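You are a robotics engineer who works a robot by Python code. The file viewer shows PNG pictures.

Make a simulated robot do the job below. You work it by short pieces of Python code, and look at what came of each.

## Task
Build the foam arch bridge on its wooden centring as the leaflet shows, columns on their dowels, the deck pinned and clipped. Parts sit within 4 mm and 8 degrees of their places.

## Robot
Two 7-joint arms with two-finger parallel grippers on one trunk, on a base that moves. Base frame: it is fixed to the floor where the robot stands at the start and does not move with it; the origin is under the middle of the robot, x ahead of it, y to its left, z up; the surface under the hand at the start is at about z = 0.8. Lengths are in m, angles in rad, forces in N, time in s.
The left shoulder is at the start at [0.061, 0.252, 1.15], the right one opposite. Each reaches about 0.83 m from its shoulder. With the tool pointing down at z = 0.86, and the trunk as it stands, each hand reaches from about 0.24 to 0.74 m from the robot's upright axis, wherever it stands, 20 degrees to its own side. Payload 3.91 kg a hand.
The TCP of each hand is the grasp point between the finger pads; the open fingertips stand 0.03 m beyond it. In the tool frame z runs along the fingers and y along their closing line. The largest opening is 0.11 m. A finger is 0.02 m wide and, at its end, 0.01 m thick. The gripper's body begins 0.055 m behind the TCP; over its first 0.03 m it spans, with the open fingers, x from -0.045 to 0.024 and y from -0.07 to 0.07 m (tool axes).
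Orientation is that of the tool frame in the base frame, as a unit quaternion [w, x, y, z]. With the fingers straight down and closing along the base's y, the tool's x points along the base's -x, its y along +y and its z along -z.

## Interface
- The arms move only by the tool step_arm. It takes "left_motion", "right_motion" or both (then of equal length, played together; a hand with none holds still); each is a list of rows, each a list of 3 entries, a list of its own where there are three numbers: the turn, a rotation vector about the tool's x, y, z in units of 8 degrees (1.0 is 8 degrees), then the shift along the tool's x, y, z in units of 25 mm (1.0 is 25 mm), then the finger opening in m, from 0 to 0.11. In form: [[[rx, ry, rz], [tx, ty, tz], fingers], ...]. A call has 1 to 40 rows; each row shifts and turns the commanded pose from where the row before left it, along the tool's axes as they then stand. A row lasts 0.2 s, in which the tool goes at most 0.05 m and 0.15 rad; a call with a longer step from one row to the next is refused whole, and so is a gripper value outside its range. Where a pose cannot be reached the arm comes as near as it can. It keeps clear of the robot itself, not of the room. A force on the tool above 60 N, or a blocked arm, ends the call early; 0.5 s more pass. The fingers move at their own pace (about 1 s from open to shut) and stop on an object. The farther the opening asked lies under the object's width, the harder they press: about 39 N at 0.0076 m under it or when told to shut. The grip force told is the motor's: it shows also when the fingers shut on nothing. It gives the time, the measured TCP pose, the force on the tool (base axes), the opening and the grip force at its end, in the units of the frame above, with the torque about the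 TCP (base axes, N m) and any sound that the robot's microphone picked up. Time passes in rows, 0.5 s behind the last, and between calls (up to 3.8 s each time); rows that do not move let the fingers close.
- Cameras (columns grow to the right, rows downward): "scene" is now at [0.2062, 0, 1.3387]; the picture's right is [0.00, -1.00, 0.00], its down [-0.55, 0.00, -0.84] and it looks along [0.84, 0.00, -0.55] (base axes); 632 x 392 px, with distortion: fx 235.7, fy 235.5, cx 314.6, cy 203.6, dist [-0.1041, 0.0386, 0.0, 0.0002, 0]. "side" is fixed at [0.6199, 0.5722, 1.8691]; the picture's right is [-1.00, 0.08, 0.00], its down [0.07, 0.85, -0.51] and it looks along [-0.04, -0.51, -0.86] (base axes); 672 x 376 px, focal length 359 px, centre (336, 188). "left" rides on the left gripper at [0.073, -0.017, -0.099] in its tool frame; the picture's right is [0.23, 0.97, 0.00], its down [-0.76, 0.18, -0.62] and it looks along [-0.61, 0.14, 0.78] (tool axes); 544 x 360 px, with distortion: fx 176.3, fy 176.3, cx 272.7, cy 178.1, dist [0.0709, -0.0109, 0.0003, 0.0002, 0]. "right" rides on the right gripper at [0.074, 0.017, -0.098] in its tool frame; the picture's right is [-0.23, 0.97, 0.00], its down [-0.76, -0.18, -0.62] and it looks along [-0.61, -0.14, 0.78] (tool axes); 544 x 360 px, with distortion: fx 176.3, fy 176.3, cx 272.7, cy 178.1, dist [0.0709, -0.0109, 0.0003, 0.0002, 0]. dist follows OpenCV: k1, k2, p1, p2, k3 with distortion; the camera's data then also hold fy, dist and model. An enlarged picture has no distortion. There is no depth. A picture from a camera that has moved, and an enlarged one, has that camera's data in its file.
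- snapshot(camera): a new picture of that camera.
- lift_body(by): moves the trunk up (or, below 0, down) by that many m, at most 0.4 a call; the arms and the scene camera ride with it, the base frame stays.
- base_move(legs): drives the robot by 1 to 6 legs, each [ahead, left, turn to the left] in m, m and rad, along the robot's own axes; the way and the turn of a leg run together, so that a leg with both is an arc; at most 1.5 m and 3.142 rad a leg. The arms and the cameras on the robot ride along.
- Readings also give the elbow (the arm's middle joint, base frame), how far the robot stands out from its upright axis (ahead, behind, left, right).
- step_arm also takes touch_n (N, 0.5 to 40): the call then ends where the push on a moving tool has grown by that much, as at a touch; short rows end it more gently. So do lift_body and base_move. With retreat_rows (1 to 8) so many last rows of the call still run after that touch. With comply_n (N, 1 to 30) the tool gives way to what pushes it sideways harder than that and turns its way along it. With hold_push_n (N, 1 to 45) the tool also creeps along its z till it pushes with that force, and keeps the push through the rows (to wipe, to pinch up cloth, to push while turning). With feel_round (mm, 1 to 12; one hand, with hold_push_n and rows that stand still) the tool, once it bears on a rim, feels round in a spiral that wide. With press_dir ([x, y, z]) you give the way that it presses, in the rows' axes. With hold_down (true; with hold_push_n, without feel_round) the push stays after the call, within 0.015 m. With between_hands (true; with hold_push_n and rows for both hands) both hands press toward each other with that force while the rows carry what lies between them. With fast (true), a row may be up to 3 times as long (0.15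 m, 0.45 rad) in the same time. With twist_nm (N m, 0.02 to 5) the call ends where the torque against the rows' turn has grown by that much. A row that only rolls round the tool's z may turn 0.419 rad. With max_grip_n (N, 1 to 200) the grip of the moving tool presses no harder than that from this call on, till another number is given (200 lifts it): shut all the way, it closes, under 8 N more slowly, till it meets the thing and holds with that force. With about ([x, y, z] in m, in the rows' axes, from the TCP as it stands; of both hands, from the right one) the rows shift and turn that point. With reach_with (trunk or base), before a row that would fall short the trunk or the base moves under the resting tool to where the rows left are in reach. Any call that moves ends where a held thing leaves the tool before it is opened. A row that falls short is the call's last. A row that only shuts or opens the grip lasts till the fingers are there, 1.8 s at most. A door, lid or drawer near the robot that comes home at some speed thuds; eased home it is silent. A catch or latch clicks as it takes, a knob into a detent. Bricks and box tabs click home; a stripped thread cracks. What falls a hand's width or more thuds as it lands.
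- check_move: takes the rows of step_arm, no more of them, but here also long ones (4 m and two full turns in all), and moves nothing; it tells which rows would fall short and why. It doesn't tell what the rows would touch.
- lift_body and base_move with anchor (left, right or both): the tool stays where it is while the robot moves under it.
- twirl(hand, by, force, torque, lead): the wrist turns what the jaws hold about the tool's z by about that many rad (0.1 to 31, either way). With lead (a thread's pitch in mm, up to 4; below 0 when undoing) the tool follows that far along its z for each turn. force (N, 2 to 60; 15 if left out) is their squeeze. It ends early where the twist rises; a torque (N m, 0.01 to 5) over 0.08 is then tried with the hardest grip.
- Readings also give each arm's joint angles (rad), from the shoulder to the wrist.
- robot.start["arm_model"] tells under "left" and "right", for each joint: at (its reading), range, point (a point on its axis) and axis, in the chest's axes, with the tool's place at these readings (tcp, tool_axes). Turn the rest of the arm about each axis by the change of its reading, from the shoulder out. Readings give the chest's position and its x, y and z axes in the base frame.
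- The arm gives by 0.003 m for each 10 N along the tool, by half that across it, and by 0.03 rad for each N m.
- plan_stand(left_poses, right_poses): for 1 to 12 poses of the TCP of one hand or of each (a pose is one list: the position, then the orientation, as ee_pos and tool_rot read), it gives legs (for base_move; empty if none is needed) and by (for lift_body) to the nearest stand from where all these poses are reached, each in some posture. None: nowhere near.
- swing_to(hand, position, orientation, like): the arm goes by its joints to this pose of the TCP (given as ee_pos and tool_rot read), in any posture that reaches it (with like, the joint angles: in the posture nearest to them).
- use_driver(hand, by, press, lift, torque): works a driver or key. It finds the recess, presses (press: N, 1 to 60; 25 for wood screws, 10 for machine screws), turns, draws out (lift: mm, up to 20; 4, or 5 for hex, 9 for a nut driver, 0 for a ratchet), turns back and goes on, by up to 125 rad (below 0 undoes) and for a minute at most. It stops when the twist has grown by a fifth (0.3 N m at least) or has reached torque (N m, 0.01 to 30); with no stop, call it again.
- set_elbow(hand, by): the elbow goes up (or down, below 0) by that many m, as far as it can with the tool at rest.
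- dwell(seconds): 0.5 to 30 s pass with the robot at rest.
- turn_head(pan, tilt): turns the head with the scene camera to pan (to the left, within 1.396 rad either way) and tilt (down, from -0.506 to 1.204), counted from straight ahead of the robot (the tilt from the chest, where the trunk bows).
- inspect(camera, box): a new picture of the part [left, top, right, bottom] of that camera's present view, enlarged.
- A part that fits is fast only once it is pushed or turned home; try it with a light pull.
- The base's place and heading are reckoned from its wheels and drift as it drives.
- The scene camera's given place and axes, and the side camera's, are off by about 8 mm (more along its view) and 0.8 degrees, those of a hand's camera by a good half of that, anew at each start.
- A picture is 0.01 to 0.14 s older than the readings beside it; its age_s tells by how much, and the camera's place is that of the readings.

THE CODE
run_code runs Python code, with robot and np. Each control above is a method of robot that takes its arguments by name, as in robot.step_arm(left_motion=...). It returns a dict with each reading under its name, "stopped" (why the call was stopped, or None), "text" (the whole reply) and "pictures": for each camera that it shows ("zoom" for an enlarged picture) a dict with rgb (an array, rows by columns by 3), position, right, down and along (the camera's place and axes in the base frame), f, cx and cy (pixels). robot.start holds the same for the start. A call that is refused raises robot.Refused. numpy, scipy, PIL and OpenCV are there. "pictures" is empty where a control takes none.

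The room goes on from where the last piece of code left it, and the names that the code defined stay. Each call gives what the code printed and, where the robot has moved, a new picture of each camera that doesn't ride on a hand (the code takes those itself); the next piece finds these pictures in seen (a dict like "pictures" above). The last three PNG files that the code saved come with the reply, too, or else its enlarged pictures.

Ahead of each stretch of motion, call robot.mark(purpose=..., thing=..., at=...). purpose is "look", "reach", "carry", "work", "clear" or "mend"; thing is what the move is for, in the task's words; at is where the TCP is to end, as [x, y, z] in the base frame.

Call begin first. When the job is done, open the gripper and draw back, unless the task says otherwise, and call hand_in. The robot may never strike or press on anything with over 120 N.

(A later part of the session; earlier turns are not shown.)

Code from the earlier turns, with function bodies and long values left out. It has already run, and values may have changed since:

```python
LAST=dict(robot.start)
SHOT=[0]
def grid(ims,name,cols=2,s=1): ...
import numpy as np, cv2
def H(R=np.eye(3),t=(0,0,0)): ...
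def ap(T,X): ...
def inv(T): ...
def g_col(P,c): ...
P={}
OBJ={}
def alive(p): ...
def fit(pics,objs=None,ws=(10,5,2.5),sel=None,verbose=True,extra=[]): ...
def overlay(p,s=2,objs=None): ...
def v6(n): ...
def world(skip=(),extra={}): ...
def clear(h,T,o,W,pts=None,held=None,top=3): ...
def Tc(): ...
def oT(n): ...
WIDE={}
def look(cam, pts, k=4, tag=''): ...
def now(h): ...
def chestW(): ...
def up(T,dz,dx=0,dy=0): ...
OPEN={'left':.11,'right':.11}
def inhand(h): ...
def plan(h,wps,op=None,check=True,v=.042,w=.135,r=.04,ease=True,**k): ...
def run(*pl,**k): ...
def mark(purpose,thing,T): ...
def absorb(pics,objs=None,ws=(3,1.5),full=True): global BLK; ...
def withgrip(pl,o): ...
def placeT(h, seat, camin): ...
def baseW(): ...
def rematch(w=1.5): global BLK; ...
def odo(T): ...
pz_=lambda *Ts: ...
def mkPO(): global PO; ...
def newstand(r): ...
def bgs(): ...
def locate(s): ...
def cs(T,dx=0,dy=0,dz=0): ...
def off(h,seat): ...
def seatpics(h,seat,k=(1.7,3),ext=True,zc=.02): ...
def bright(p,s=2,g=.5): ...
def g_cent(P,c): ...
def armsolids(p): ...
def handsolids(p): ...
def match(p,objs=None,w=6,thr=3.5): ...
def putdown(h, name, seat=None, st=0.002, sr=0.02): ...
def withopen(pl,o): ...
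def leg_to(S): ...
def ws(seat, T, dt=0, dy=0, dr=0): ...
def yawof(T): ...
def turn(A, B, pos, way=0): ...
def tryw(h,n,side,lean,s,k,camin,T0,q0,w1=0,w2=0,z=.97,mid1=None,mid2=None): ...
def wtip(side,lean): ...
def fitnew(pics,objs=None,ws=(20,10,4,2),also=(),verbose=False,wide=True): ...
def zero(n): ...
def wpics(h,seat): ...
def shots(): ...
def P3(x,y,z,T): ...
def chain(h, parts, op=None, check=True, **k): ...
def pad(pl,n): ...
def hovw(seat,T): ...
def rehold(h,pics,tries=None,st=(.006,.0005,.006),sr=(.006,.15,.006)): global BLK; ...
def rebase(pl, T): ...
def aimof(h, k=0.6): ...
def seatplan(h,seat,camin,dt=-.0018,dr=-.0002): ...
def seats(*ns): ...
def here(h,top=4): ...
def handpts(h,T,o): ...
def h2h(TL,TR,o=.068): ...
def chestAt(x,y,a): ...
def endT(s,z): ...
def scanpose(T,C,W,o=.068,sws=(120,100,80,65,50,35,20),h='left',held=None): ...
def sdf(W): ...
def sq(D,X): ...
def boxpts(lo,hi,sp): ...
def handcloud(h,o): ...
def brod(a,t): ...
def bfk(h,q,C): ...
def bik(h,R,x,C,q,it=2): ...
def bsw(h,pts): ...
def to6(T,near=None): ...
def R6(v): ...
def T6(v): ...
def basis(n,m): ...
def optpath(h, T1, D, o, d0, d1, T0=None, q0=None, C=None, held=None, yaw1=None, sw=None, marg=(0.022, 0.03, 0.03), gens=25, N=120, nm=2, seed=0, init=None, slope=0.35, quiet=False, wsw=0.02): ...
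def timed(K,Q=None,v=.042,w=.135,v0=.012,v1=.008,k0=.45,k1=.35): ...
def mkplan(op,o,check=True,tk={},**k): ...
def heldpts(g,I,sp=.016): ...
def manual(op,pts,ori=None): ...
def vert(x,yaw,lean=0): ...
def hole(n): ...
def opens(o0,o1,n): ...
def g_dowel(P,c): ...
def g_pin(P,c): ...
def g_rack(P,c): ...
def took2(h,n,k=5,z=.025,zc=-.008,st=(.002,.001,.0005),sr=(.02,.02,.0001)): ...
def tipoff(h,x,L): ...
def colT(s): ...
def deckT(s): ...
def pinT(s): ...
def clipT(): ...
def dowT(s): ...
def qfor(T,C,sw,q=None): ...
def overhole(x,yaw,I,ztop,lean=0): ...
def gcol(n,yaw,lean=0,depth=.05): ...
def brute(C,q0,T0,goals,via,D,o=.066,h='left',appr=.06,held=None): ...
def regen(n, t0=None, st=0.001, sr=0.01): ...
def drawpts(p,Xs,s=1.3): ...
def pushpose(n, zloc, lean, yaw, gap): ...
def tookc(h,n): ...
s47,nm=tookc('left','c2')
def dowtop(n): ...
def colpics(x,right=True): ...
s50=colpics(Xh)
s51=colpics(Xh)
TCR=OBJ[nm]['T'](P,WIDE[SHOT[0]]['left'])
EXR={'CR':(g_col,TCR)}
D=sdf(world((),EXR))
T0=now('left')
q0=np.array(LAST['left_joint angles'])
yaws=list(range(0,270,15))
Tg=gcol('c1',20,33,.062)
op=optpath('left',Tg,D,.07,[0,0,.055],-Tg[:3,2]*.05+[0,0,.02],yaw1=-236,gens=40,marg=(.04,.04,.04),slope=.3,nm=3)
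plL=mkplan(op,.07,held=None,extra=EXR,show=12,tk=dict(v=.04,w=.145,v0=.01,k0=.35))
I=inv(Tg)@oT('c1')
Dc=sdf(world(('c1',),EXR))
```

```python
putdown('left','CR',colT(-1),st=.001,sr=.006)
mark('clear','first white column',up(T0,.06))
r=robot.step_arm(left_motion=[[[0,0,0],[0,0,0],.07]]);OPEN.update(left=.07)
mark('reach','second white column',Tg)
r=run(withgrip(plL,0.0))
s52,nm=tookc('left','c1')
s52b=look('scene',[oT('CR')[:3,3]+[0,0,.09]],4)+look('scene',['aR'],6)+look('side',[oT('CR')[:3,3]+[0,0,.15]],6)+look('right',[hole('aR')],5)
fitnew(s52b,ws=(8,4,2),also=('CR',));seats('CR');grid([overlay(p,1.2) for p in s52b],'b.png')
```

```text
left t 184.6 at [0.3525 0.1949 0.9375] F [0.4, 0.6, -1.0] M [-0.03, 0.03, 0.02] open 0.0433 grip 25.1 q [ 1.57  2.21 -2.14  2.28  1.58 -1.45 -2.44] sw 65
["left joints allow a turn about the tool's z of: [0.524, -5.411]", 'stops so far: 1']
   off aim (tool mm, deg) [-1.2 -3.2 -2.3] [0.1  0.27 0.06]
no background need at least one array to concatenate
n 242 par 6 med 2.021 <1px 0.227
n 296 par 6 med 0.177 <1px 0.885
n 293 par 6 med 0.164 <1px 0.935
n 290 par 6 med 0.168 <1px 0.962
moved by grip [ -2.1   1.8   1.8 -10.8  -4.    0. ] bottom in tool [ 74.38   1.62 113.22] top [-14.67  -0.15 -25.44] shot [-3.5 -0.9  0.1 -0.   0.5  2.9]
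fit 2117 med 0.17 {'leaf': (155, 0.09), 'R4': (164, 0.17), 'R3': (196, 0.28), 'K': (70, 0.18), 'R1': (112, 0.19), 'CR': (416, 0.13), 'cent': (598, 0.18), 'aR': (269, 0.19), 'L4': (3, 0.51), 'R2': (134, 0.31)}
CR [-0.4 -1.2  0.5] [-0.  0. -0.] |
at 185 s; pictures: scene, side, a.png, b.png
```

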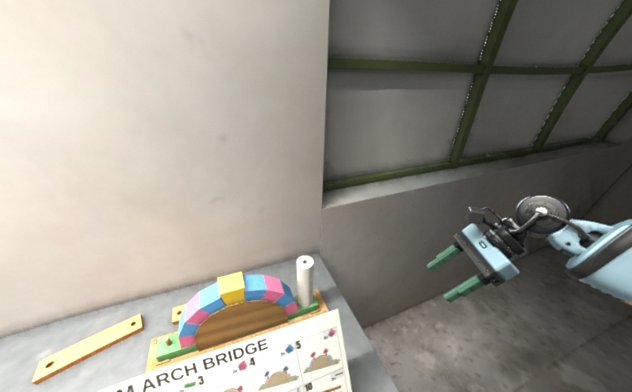

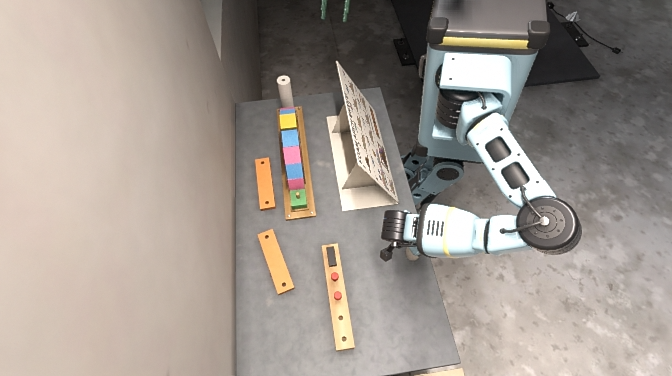

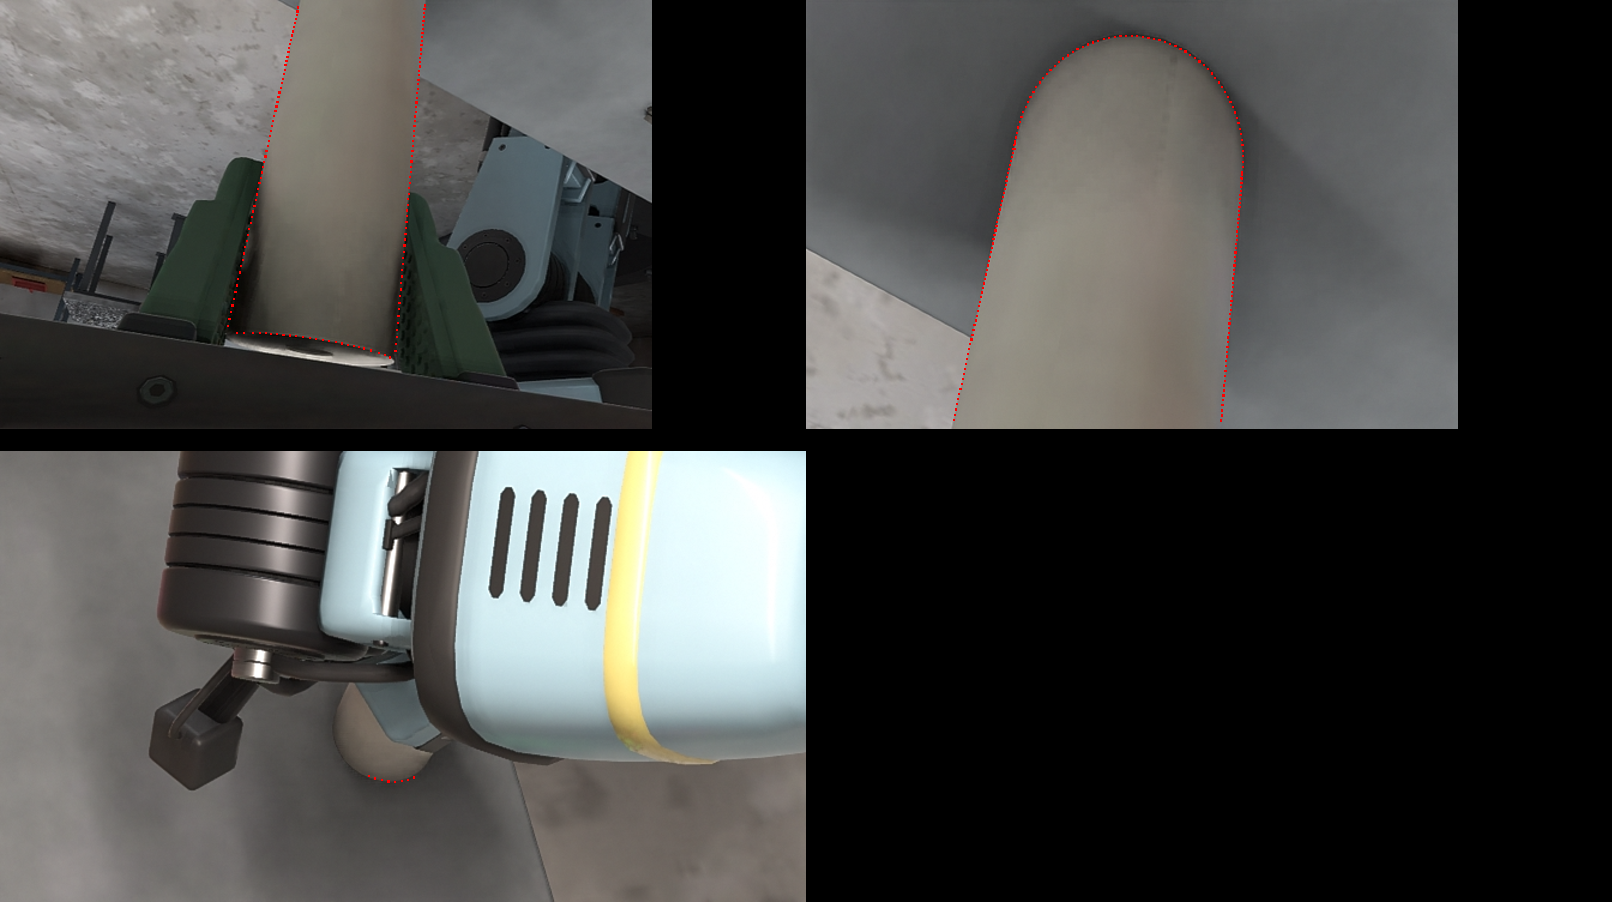

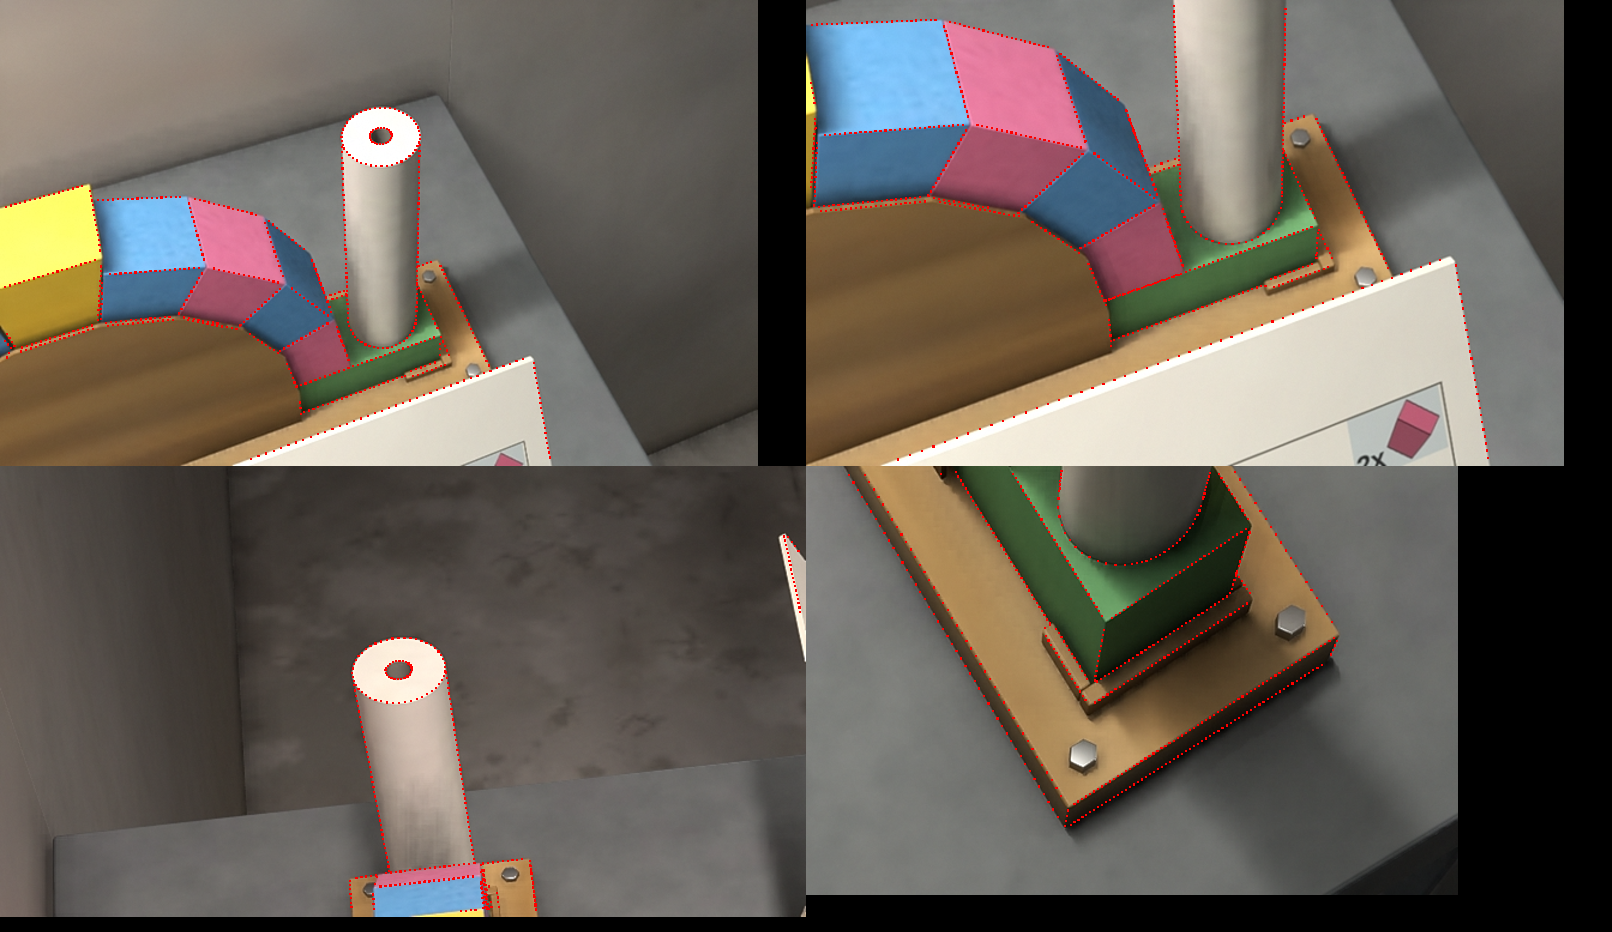

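```python
zero('sh%dleft'%SHOT[0]);absorb(s52b,ws=(1.5,))
I=inhand('left');Dc=sdf(world());Xh=hole('aL');Xd=dowtop('DL')
Th=overhole(Xh,88,I,.026+.012,33);Th1=cs(Th,.012,0,.008)
op=optpath('left',Th1,Dc,.044,[0.008,0,.028],Tc()[:3,:3]@[.006,0,.022],held=heldpts(g_col,I),gens=35,marg=(.045,.04,.04),nm=2,slope=.3);print(np.round(op['K'],3))
plL=mkplan(op,0.0,show=8,tk=dict(v=.034,v0=.012,k0=.35,v1=.007,k1=.3))
hp=heldpts(g_col,I,.008);print([int(1000*sq(Dc,ap(T,hp)).min()) for T in plL['Ts']])
assert op['info']['pen']<3
mark('carry','second white column',up(Th,-.038))
r=run(plL)
s53=colpics(Xh,False);bg=[m for m in alive(s53[0]) if not OBJ[m].get('held')]
fitnew(s53,bg,ws=(10,5,2));print(np.round(v6('sh%dleft'%SHOT[0])*1000,1));tipoff('left',Xd,0)
grid([overlay(p,1.2) for p in s53],'a.png')
```

```text
n 157846 par 1077 med 0.168 <1px 0.964
cost 16.1 {'pen': 0.0, 'rows': 11.35, 'len': 0.45, 'turn': 1.19, 'sw': 80.92, 'mg': 0.2, 'arm': 113.87, 'armend': 148.14, 'body': 64.85} q [ 1.76  1.42 -1.88  1.87  2.   -0.99 -1.01]
[[ 0.353  0.195  0.937  0.348  0.571  0.001]
 [ 0.358  0.195  0.956  0.348  0.571  0.001]
 [ 0.363  0.195  0.975  0.348  0.571  0.001]
 [ 0.474  0.129  1.002  0.743  0.571  0.001]
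 [ 0.585  0.063  1.029  1.141  0.571  0.   ]
 [ 0.695 -0.003  1.056  1.536  0.571  0.001]
 [ 0.695 -0.007  1.041  1.536  0.571  0.001]
 [ 0.696 -0.011  1.027  1.536  0.571  0.001]]
left 18 rows; ik err 0.0000, limit margin 0.20 (J4 row 1), max dq 0.13, swivel [67, 75, 80, 83, 83, 82] 80 q [ 1.76  1.42 -1.88  1.87  2.   -0.99 -1.01]
    held/table 5@0, held/L2 28@17, held/L1 28@17, held/leaf 51@8, held/L3 56@17, tip/leaf 60@9, fin/leaf 63@10, body/leaf 66@6
    every row is in reach
[11, 28, 39, 47, 53, 60, 67, 60, 53, 56, 70, 66, 50, 43, 41, 32, 25, 18]
left t 188.7 at [ 0.6993 -0.0129  1.0229] F [1.2, -0.6, -0.5] M [-0.01, 0.0, 0.01] open 0.0429 grip 24.6 q [ 1.74  1.4  -1.86  1.85  2.01 -0.99 -1.02] sw 81
["left joints allow a turn about the tool's z of: [1.92, -4.014]", 'stops so far: 1']
   off aim (tool mm, deg) [0.9 3.7 3.9] [ 0.22 -0.05 -0.23]
fit 2126 med 0.16 {'leaf': (65, 0.31), 'aL': (305, 0.11), 'K': (38, 0.18), 'L1': (78, 0.16), 'DL': (60, 0.21), 'cent': (478, 0.23), 'L4': (90, 0.18), 'L2': (168, 0.19), 'd2': (309, 0.16), 'd1': (388, 0.09), 'L3': (147, 0.39)}
[-1.1 -0.6  0.9  0.2 -1.   0.4]
tip - hole (mm, world) [ 1.19  8.59 16.79] axis tilt deg [0.31 0.1 ]
at 189 s; pictures: scene, side, a.png
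```

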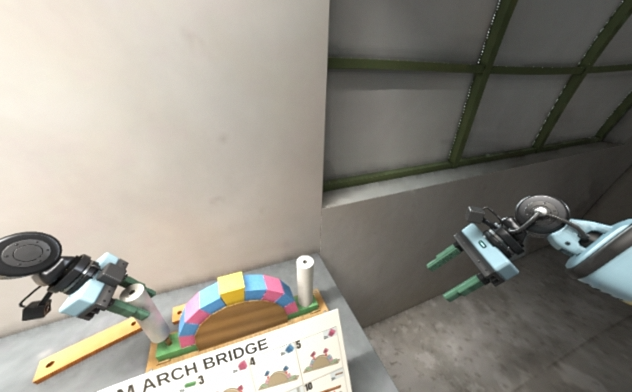

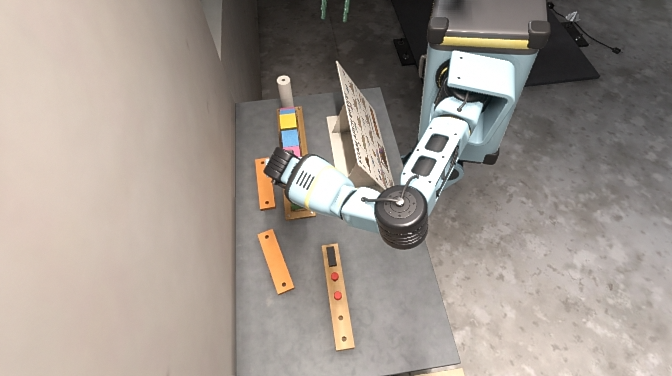

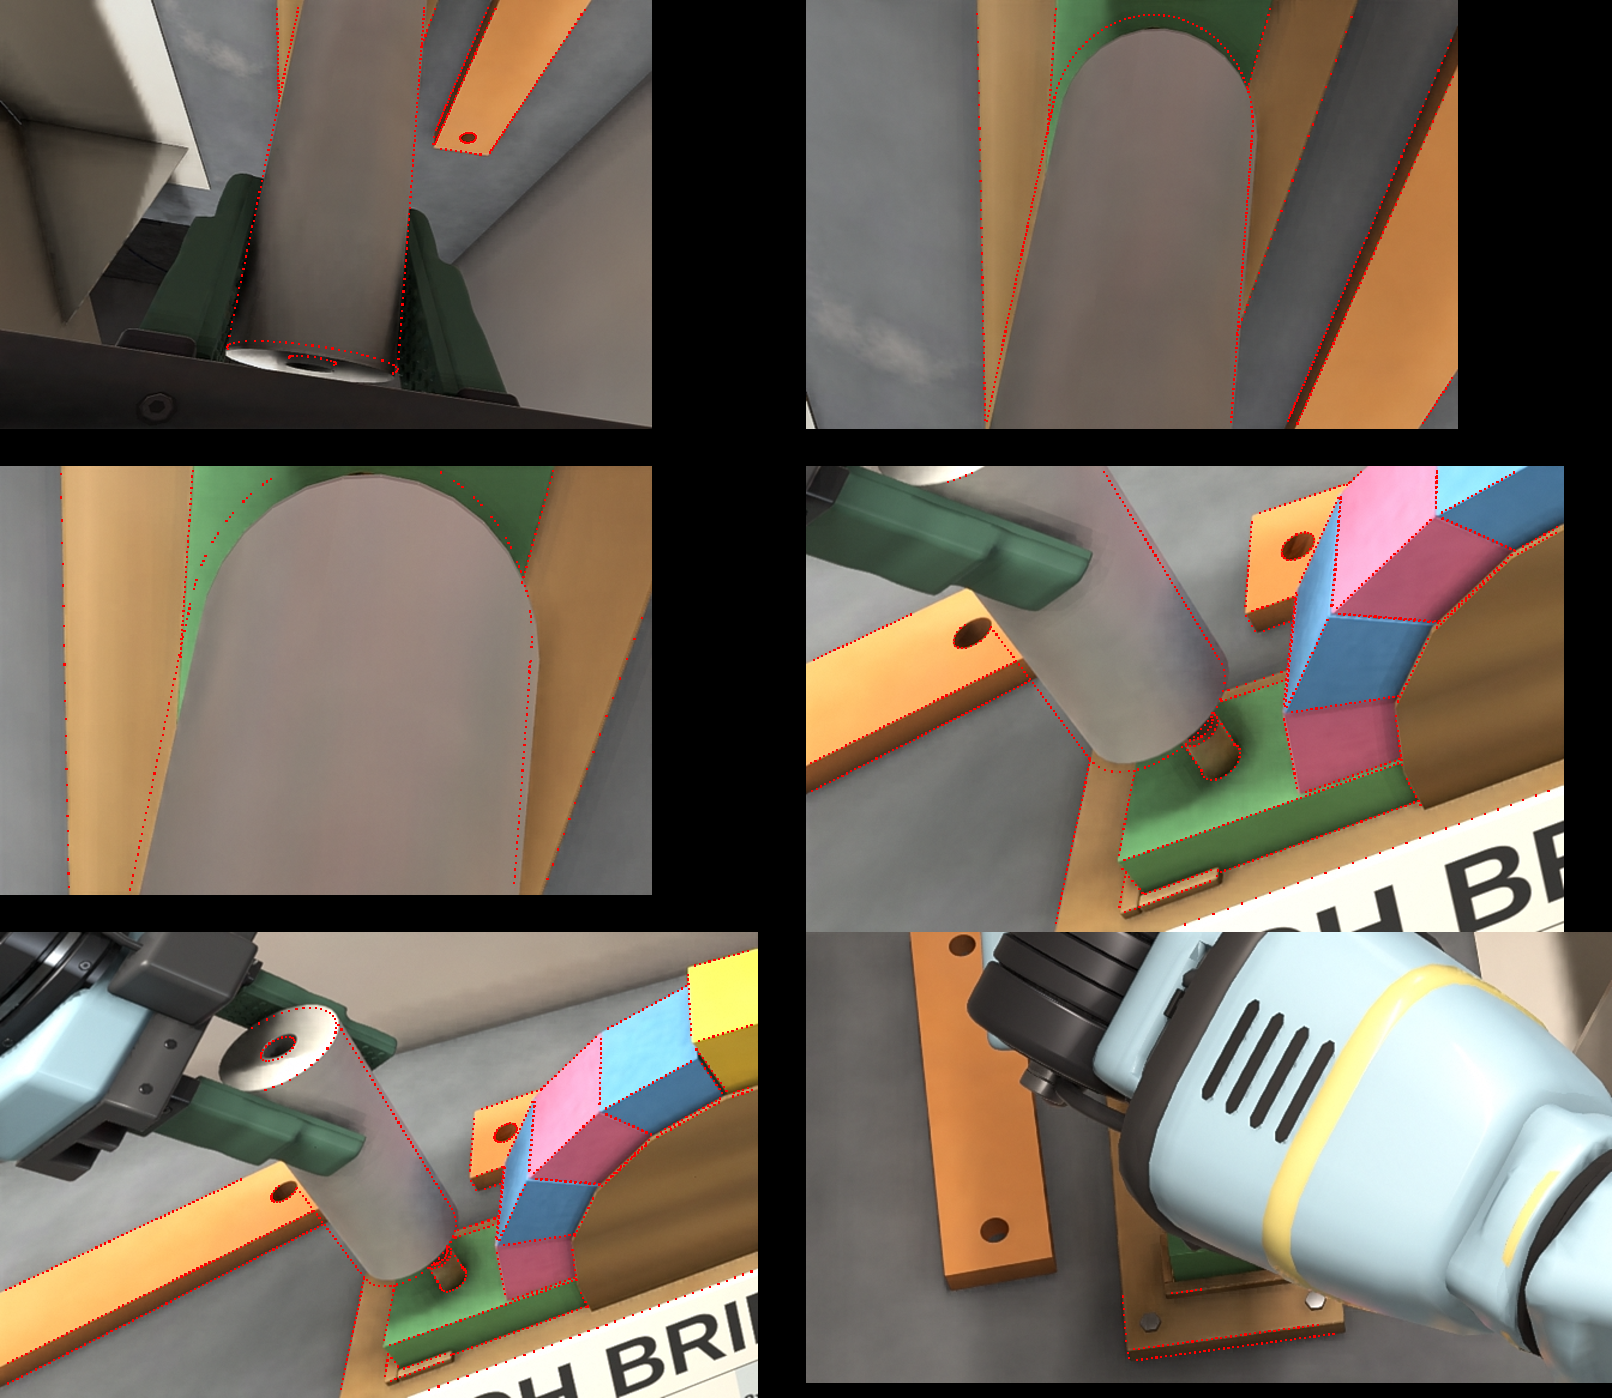

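```python
print(np.round(inhand('left'),4))
nm=rehold('left',s53,tries=[np.zeros(6),np.array([0,0,.002,0,0,0]),np.array([.002,.002,0,0,0,0]),np.array([-.002,-.002,0,0,0,0])],st=(.004,.004,.003),sr=(.03,.03,.0001))
print(np.round(inhand('left'),4),np.round(ap(inhand('left'),[0,0,P['ch']]),4));tipoff('left',Xd,0)
grid([overlay(p,1.2) for p in s53[:5]],'a.png')
```

```text
[[ 0.7918  0.2847 -0.5403  0.0765]
 [ 0.3381 -0.9411 -0.0005  0.0001]
 [-0.5086 -0.1823 -0.8415  0.1139]
 [ 0.      0.      0.      1.    ]]
606 693 [-0.5 -1.8  1.5 -8.4 -7.4 -0. ]
604 693 [-0.5 -1.8  1.5 -8.4 -7.4 -0. ]
604 693 [-0.5 -1.8  1.5 -8.5 -7.4 -0. ]
603 693 [-0.5 -1.8  1.5 -8.4 -7.4 -0. ]
[[ 0.7878  0.2893 -0.5437  0.0748]
 [ 0.338  -0.9411 -0.011   0.0016]
 [-0.5149 -0.1752 -0.8392  0.1132]
 [ 0.      0.      0.      1.    ]] [-0.0148 -0.0002 -0.0251]
tip - hole (mm, world) [ 2.68  7.49 18.29] axis tilt deg [-0.3  -0.12]
at 189 s; pictures: a.png
```

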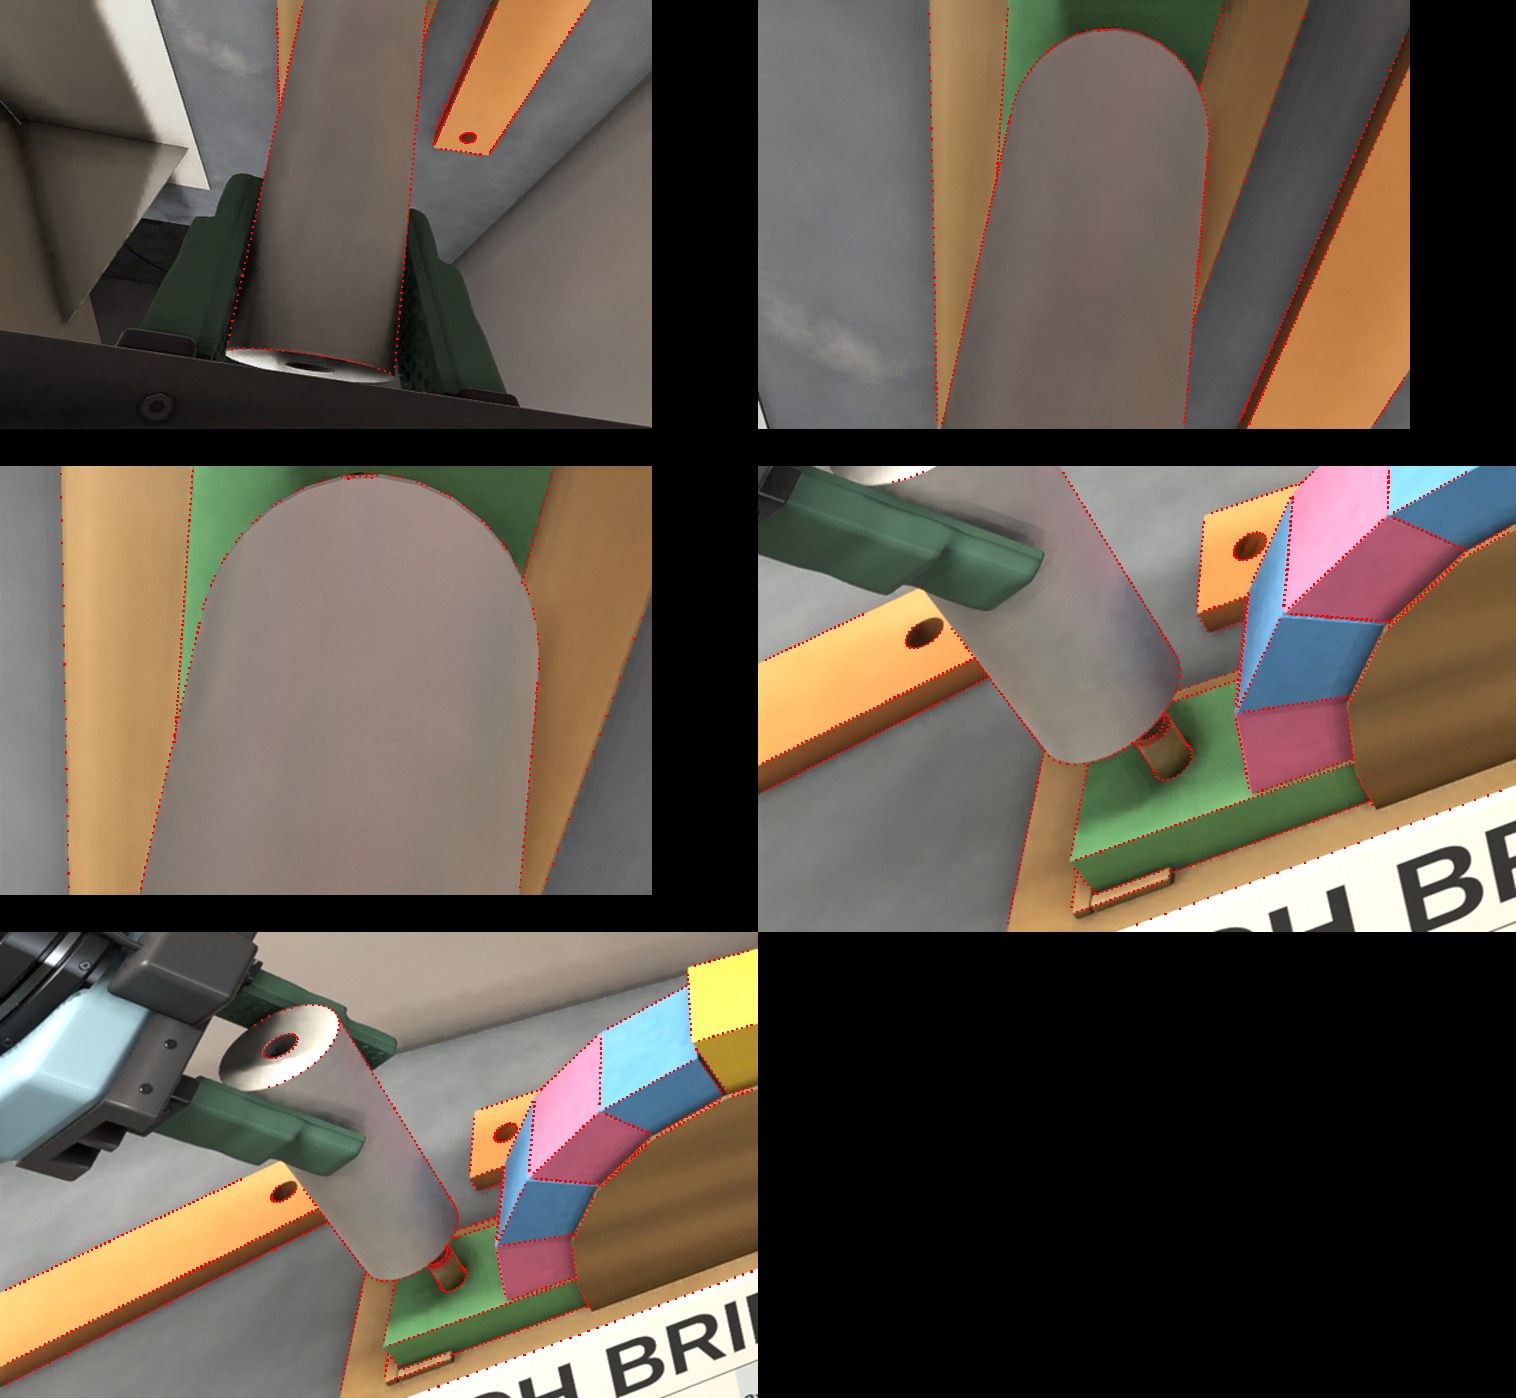

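```python
absorb(s53,ws=(2,1.5));I=inhand('left');Xh=hole('aL');Xd=dowtop('DL');Xa=np.r_[(Xh[:2]+Xd[:2])/2,Xh[2]];tipoff('left',Xd,0)
Tb=overhole(Xa,88,I,0,33);bias=H(t=[.0012,.0005,0])
plL=plan('left',[bias@up(Tb,.038),bias@up(Tb,.0295)],v=.005,r=.004,check=False);print(len(plL['rows']))
r=run(plL,touch_n=3)
s54=colpics(Xh,False)[:5];fitnew(s54,ws=(8,4,2));print(np.round(v6('sh%dleft'%SHOT[0])*1000,1));tipoff('left',Xd,0);tipoff('left',Xh,0)
grid([overlay(p,1.2) for p in s54[1:5]],'a.png')
```

```text
n 160717 par 1095 med 0.168 <1px 0.964
n 160720 par 1095 med 0.168 <1px 0.964
tip - hole (mm, world) [ 2.7   7.24 18.5 ] axis tilt deg [-0.3   0.01]
5
left t 190.0 at [ 0.6962 -0.0187  1.0102] F [-0.7, 0.2, -0.8] M [0.02, -0.02, -0.02] open 0.0429 grip 24.5 q [ 1.71  1.39 -1.87  1.85  2.   -0.95 -1.02] sw 80
["left joints allow a turn about the tool's z of: [1.92, -4.014]", 'stops so far: 1']
   off aim (tool mm, deg) [ 1.4 -1.6 -2.9] [-0.23  0.17  0.06]
fit 2668 med 0.14 {'leaf': (65, 0.33), 'aL': (309, 0.1), 'K': (38, 0.16), 'c1hx': (678, 0.12), 'L1': (78, 0.12), 'DL': (4, 0.77), 'cent': (409, 0.23), 'L4': (90, 0.18), 'L2': (168, 0.19), 'd2': (297, 0.13), 'd1': (385, 0.08), 'L3': (147, 0.36)}
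[-1.1  0.8  1.2 -0.1 -1.9  1. ]
tip - hole (mm, world) [0.86 1.61 5.51] axis tilt deg [-0.27 -0.04]
tip - hole (mm, world) [ 1.26  1.87 30.79] axis tilt deg [-0.27 -0.04]
at 190 s; pictures: scene, side, a.png
```

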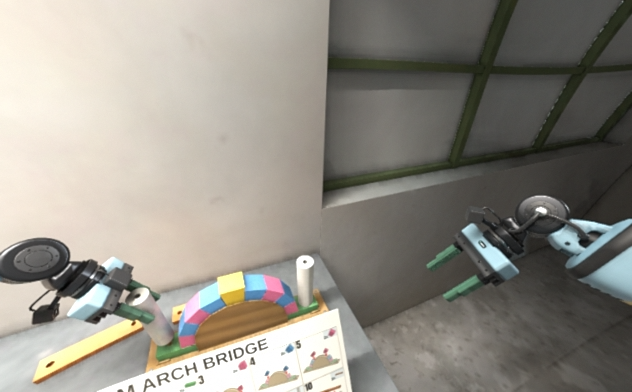

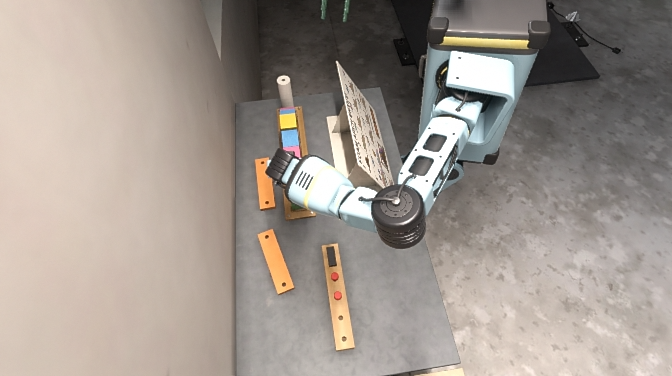

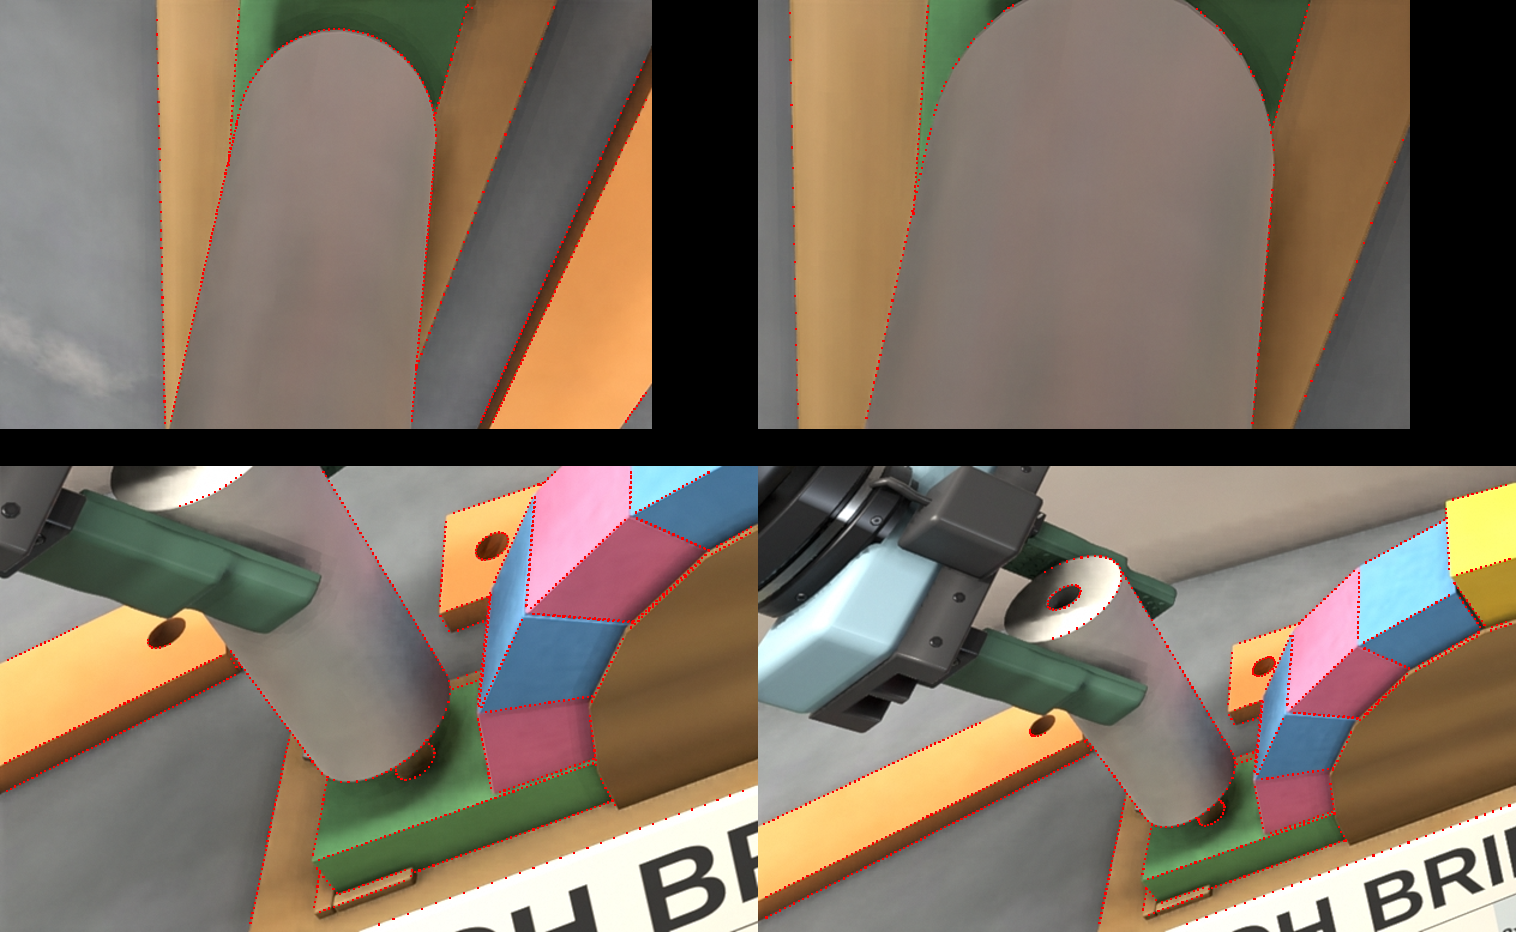

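```python
absorb(s54,ws=(1.5,));Xh=hole('aL');Xd=dowtop('DL');Xa=np.r_[(Xh[:2]+Xd[:2])/2,Xh[2]];e=tipoff('left',Xa,0)
T0=now('left');A=H(t=[-.85*e[0],-1.0*e[1],-.002])@T0;B=up(A,-.0105)
plL=chain('left',[([A],.0009,.001),([B],.0022,.001)],check=False);print(len(plL['rows']))
mark('work','second white column',Tb)
r=run(plL,touch_n=4)
s55=colpics(Xh,False)[:5];fitnew(s55,ws=(8,4,2));print(np.round(v6('sh%dleft'%SHOT[0])*1000,1));tipoff('left',Xh,0)
grid([overlay(p,1.2) for p in s55[1:5]],'a.png')
```

```text
n 163387 par 1107 med 0.168 <1px 0.963
tip - hole (mm, world) [ 1.06  1.73 30.8 ] axis tilt deg [-0.27 -0.04]
12
left t 192.9 at [ 0.6961 -0.0228  0.9983] F [0.0, 0.4, 0.8] M [0.0, -0.02, -0.02] open 0.0429 grip 25.6 q [ 1.68  1.38 -1.87  1.85  1.99 -0.92 -1.02] sw 78
["left joints allow a turn about the tool's z of: [1.92, -4.014]", 'stops so far: 1']
   off aim (tool mm, deg) [-1.2  0.  -0.4] [ 0.06  0.09 -0.04]
fit 2573 med 0.14 {'leaf': (65, 0.34), 'aL': (282, 0.12), 'K': (38, 0.15), 'c1hx': (685, 0.15), 'L1': (78, 0.09), 'cent': (414, 0.25), 'L4': (90, 0.21), 'L2': (168, 0.22), 'd2': (238, 0.09), 'd1': (368, 0.08), 'L3': (147, 0.31)}
[-0.1 -0.1  1.4 -0.5 -1.5  0.9]
tip - hole (mm, world) [ 0.21 -1.42 18.24] axis tilt deg [-0.24 -0.05]
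at 193 s; pictures: scene, side, a.png
```

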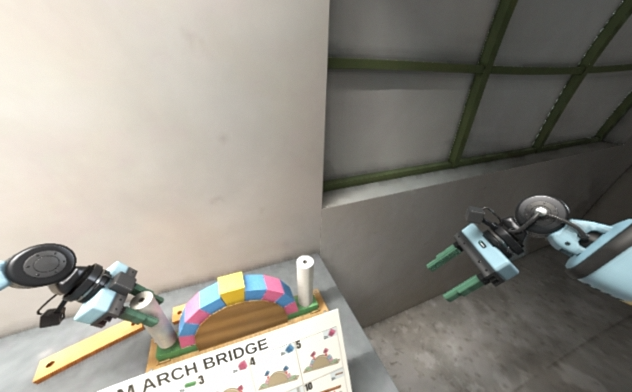

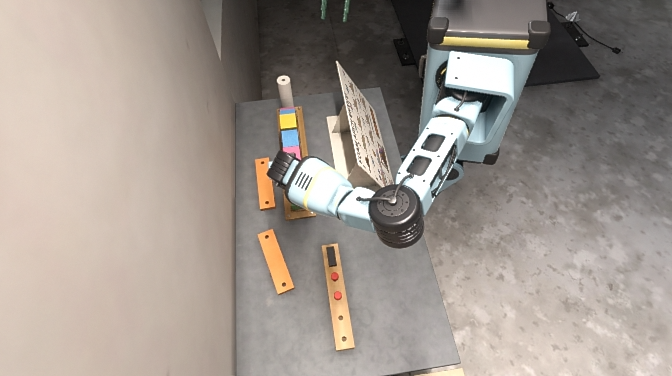

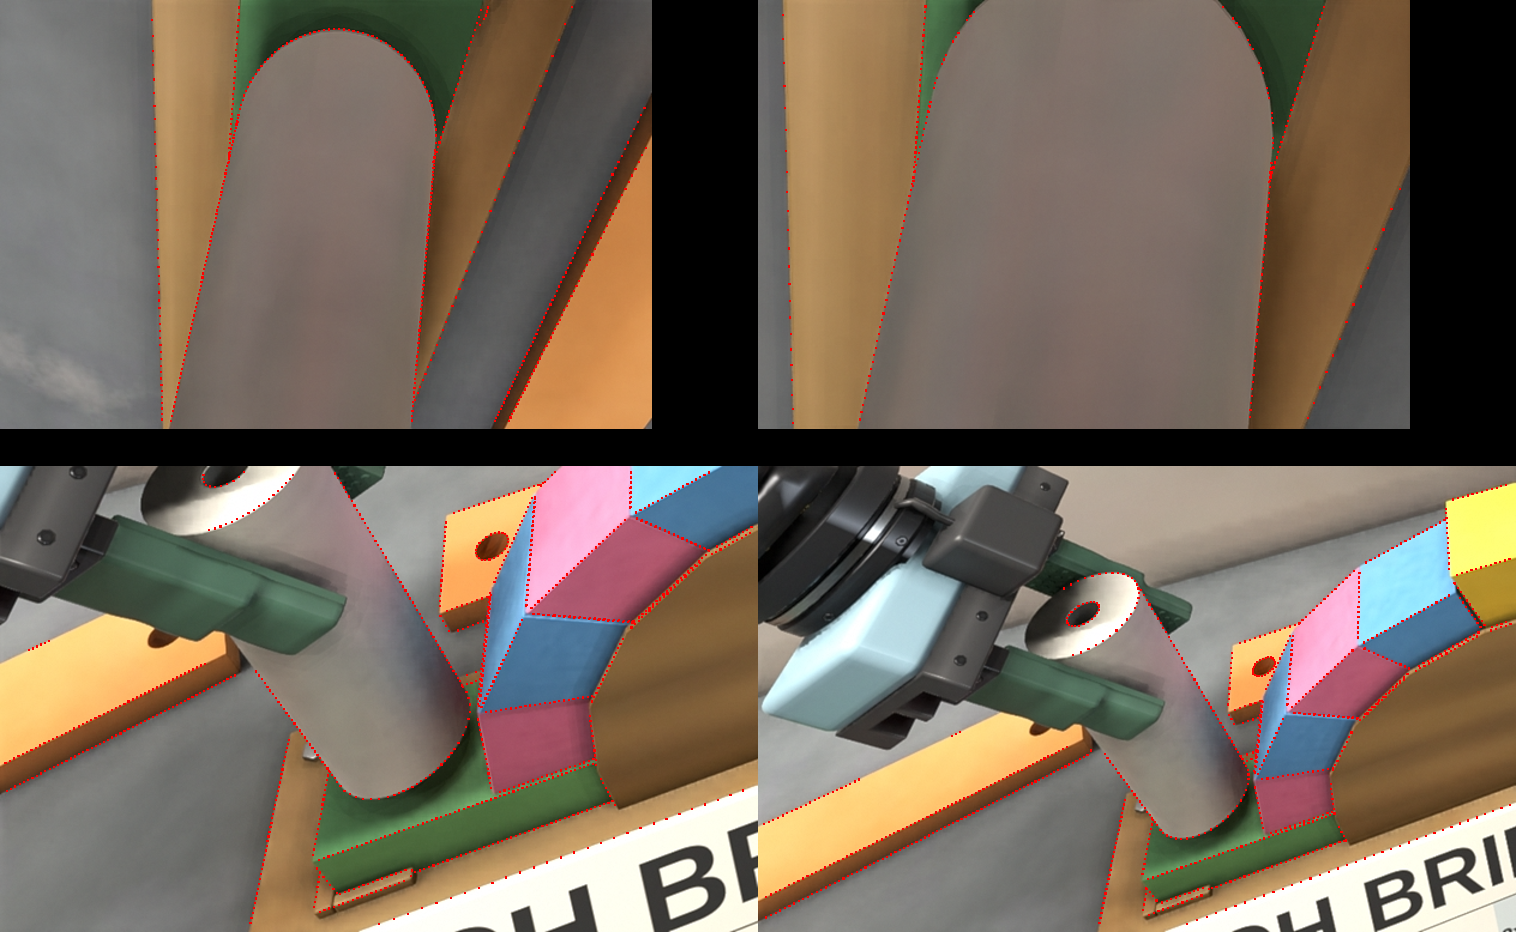

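```python
T0=now('left');A=H(t=[-.0001,.0006,-.005])@T0;B=H(t=[-.0001,.0007,-.0182-.0028])@T0
plL=plan('left',[A,B],v=.003,r=.001,ease=False,check=False)
r=run(plL,touch_n=6)
s56=colpics(Xh,False)[:5];LS=('aL','L1','L2','L3')
for n in LS: regen(n,st=.001)
bg=[m for m in alive(s56[0]) if m not in LS];fitnew(s56,bg,ws=(6,3,2));fit(s56,LS,ws=(6,3,2),sel=lambda k:k.split('.')[0] in LS);seats(*LS)
print(np.round(v6('sh%dleft'%SHOT[0])*1000,1));tipoff('left',hole('aL'),0)
grid([overlay(p,1.2) for p in s56[1:5]],'a.png')
```

```text
left t 195.4 at [ 0.6962 -0.0217  0.9794] F [0.7, 0.6, 0.5] M [-0.02, -0.01, 0.0] open 0.0429 grip 25.2 q [ 1.64  1.36 -1.88  1.82  1.99 -0.88 -1.05] sw 77
STOPPED: stopped in row 8 (left hand): the force on the tool changed by as much as was asked; the commanded pose now lies on the row's line, as far along as the tool got
["left joints allow a turn about the tool's z of: [1.92, -4.014]", 'stops so far: 1', "stopped in row 8 (left hand): the force on the tool changed by as much as was asked; the commanded pose now lies on the row's line, as far along as the tool got"]
   off aim (tool mm, deg) [-0.7  0.3 -3.4] [-0.01 -0.05 -0.05]
fit 1874 med 0.17 {'leaf': (65, 0.16), 'K': (38, 0.25), 'c1hx': (684, 0.34), 'cent': (428, 0.2), 'L4': (90, 0.1), 'd2': (198, 0.1), 'd1': (371, 0.09)}
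n 672 par 24 med 0.153 <1px 0.97
n 673 par 24 med 0.139 <1px 0.979
n 672 par 24 med 0.135 <1px 0.982
aL [-0.2  0.1  0.8] [-0.5  0.2 -0.4] | L1 [ 0.1 -0.4  1.9] [ 0.2 -0.1 -0. ] | L2 [1.2 0.1 1.2] [-0.1 -0.6  0.6] | L3 [ 1.4 -0.3  0.5] [-0.6 -0.4 -0. ] | 
[-1.1 -0.   0.9 -0.2 -0.1 -0.1]
tip - hole (mm, world) [ 0.42 -0.89  0.24] axis tilt deg [-0.23  0.  ]
at 195 s; pictures: scene, side, a.png
```

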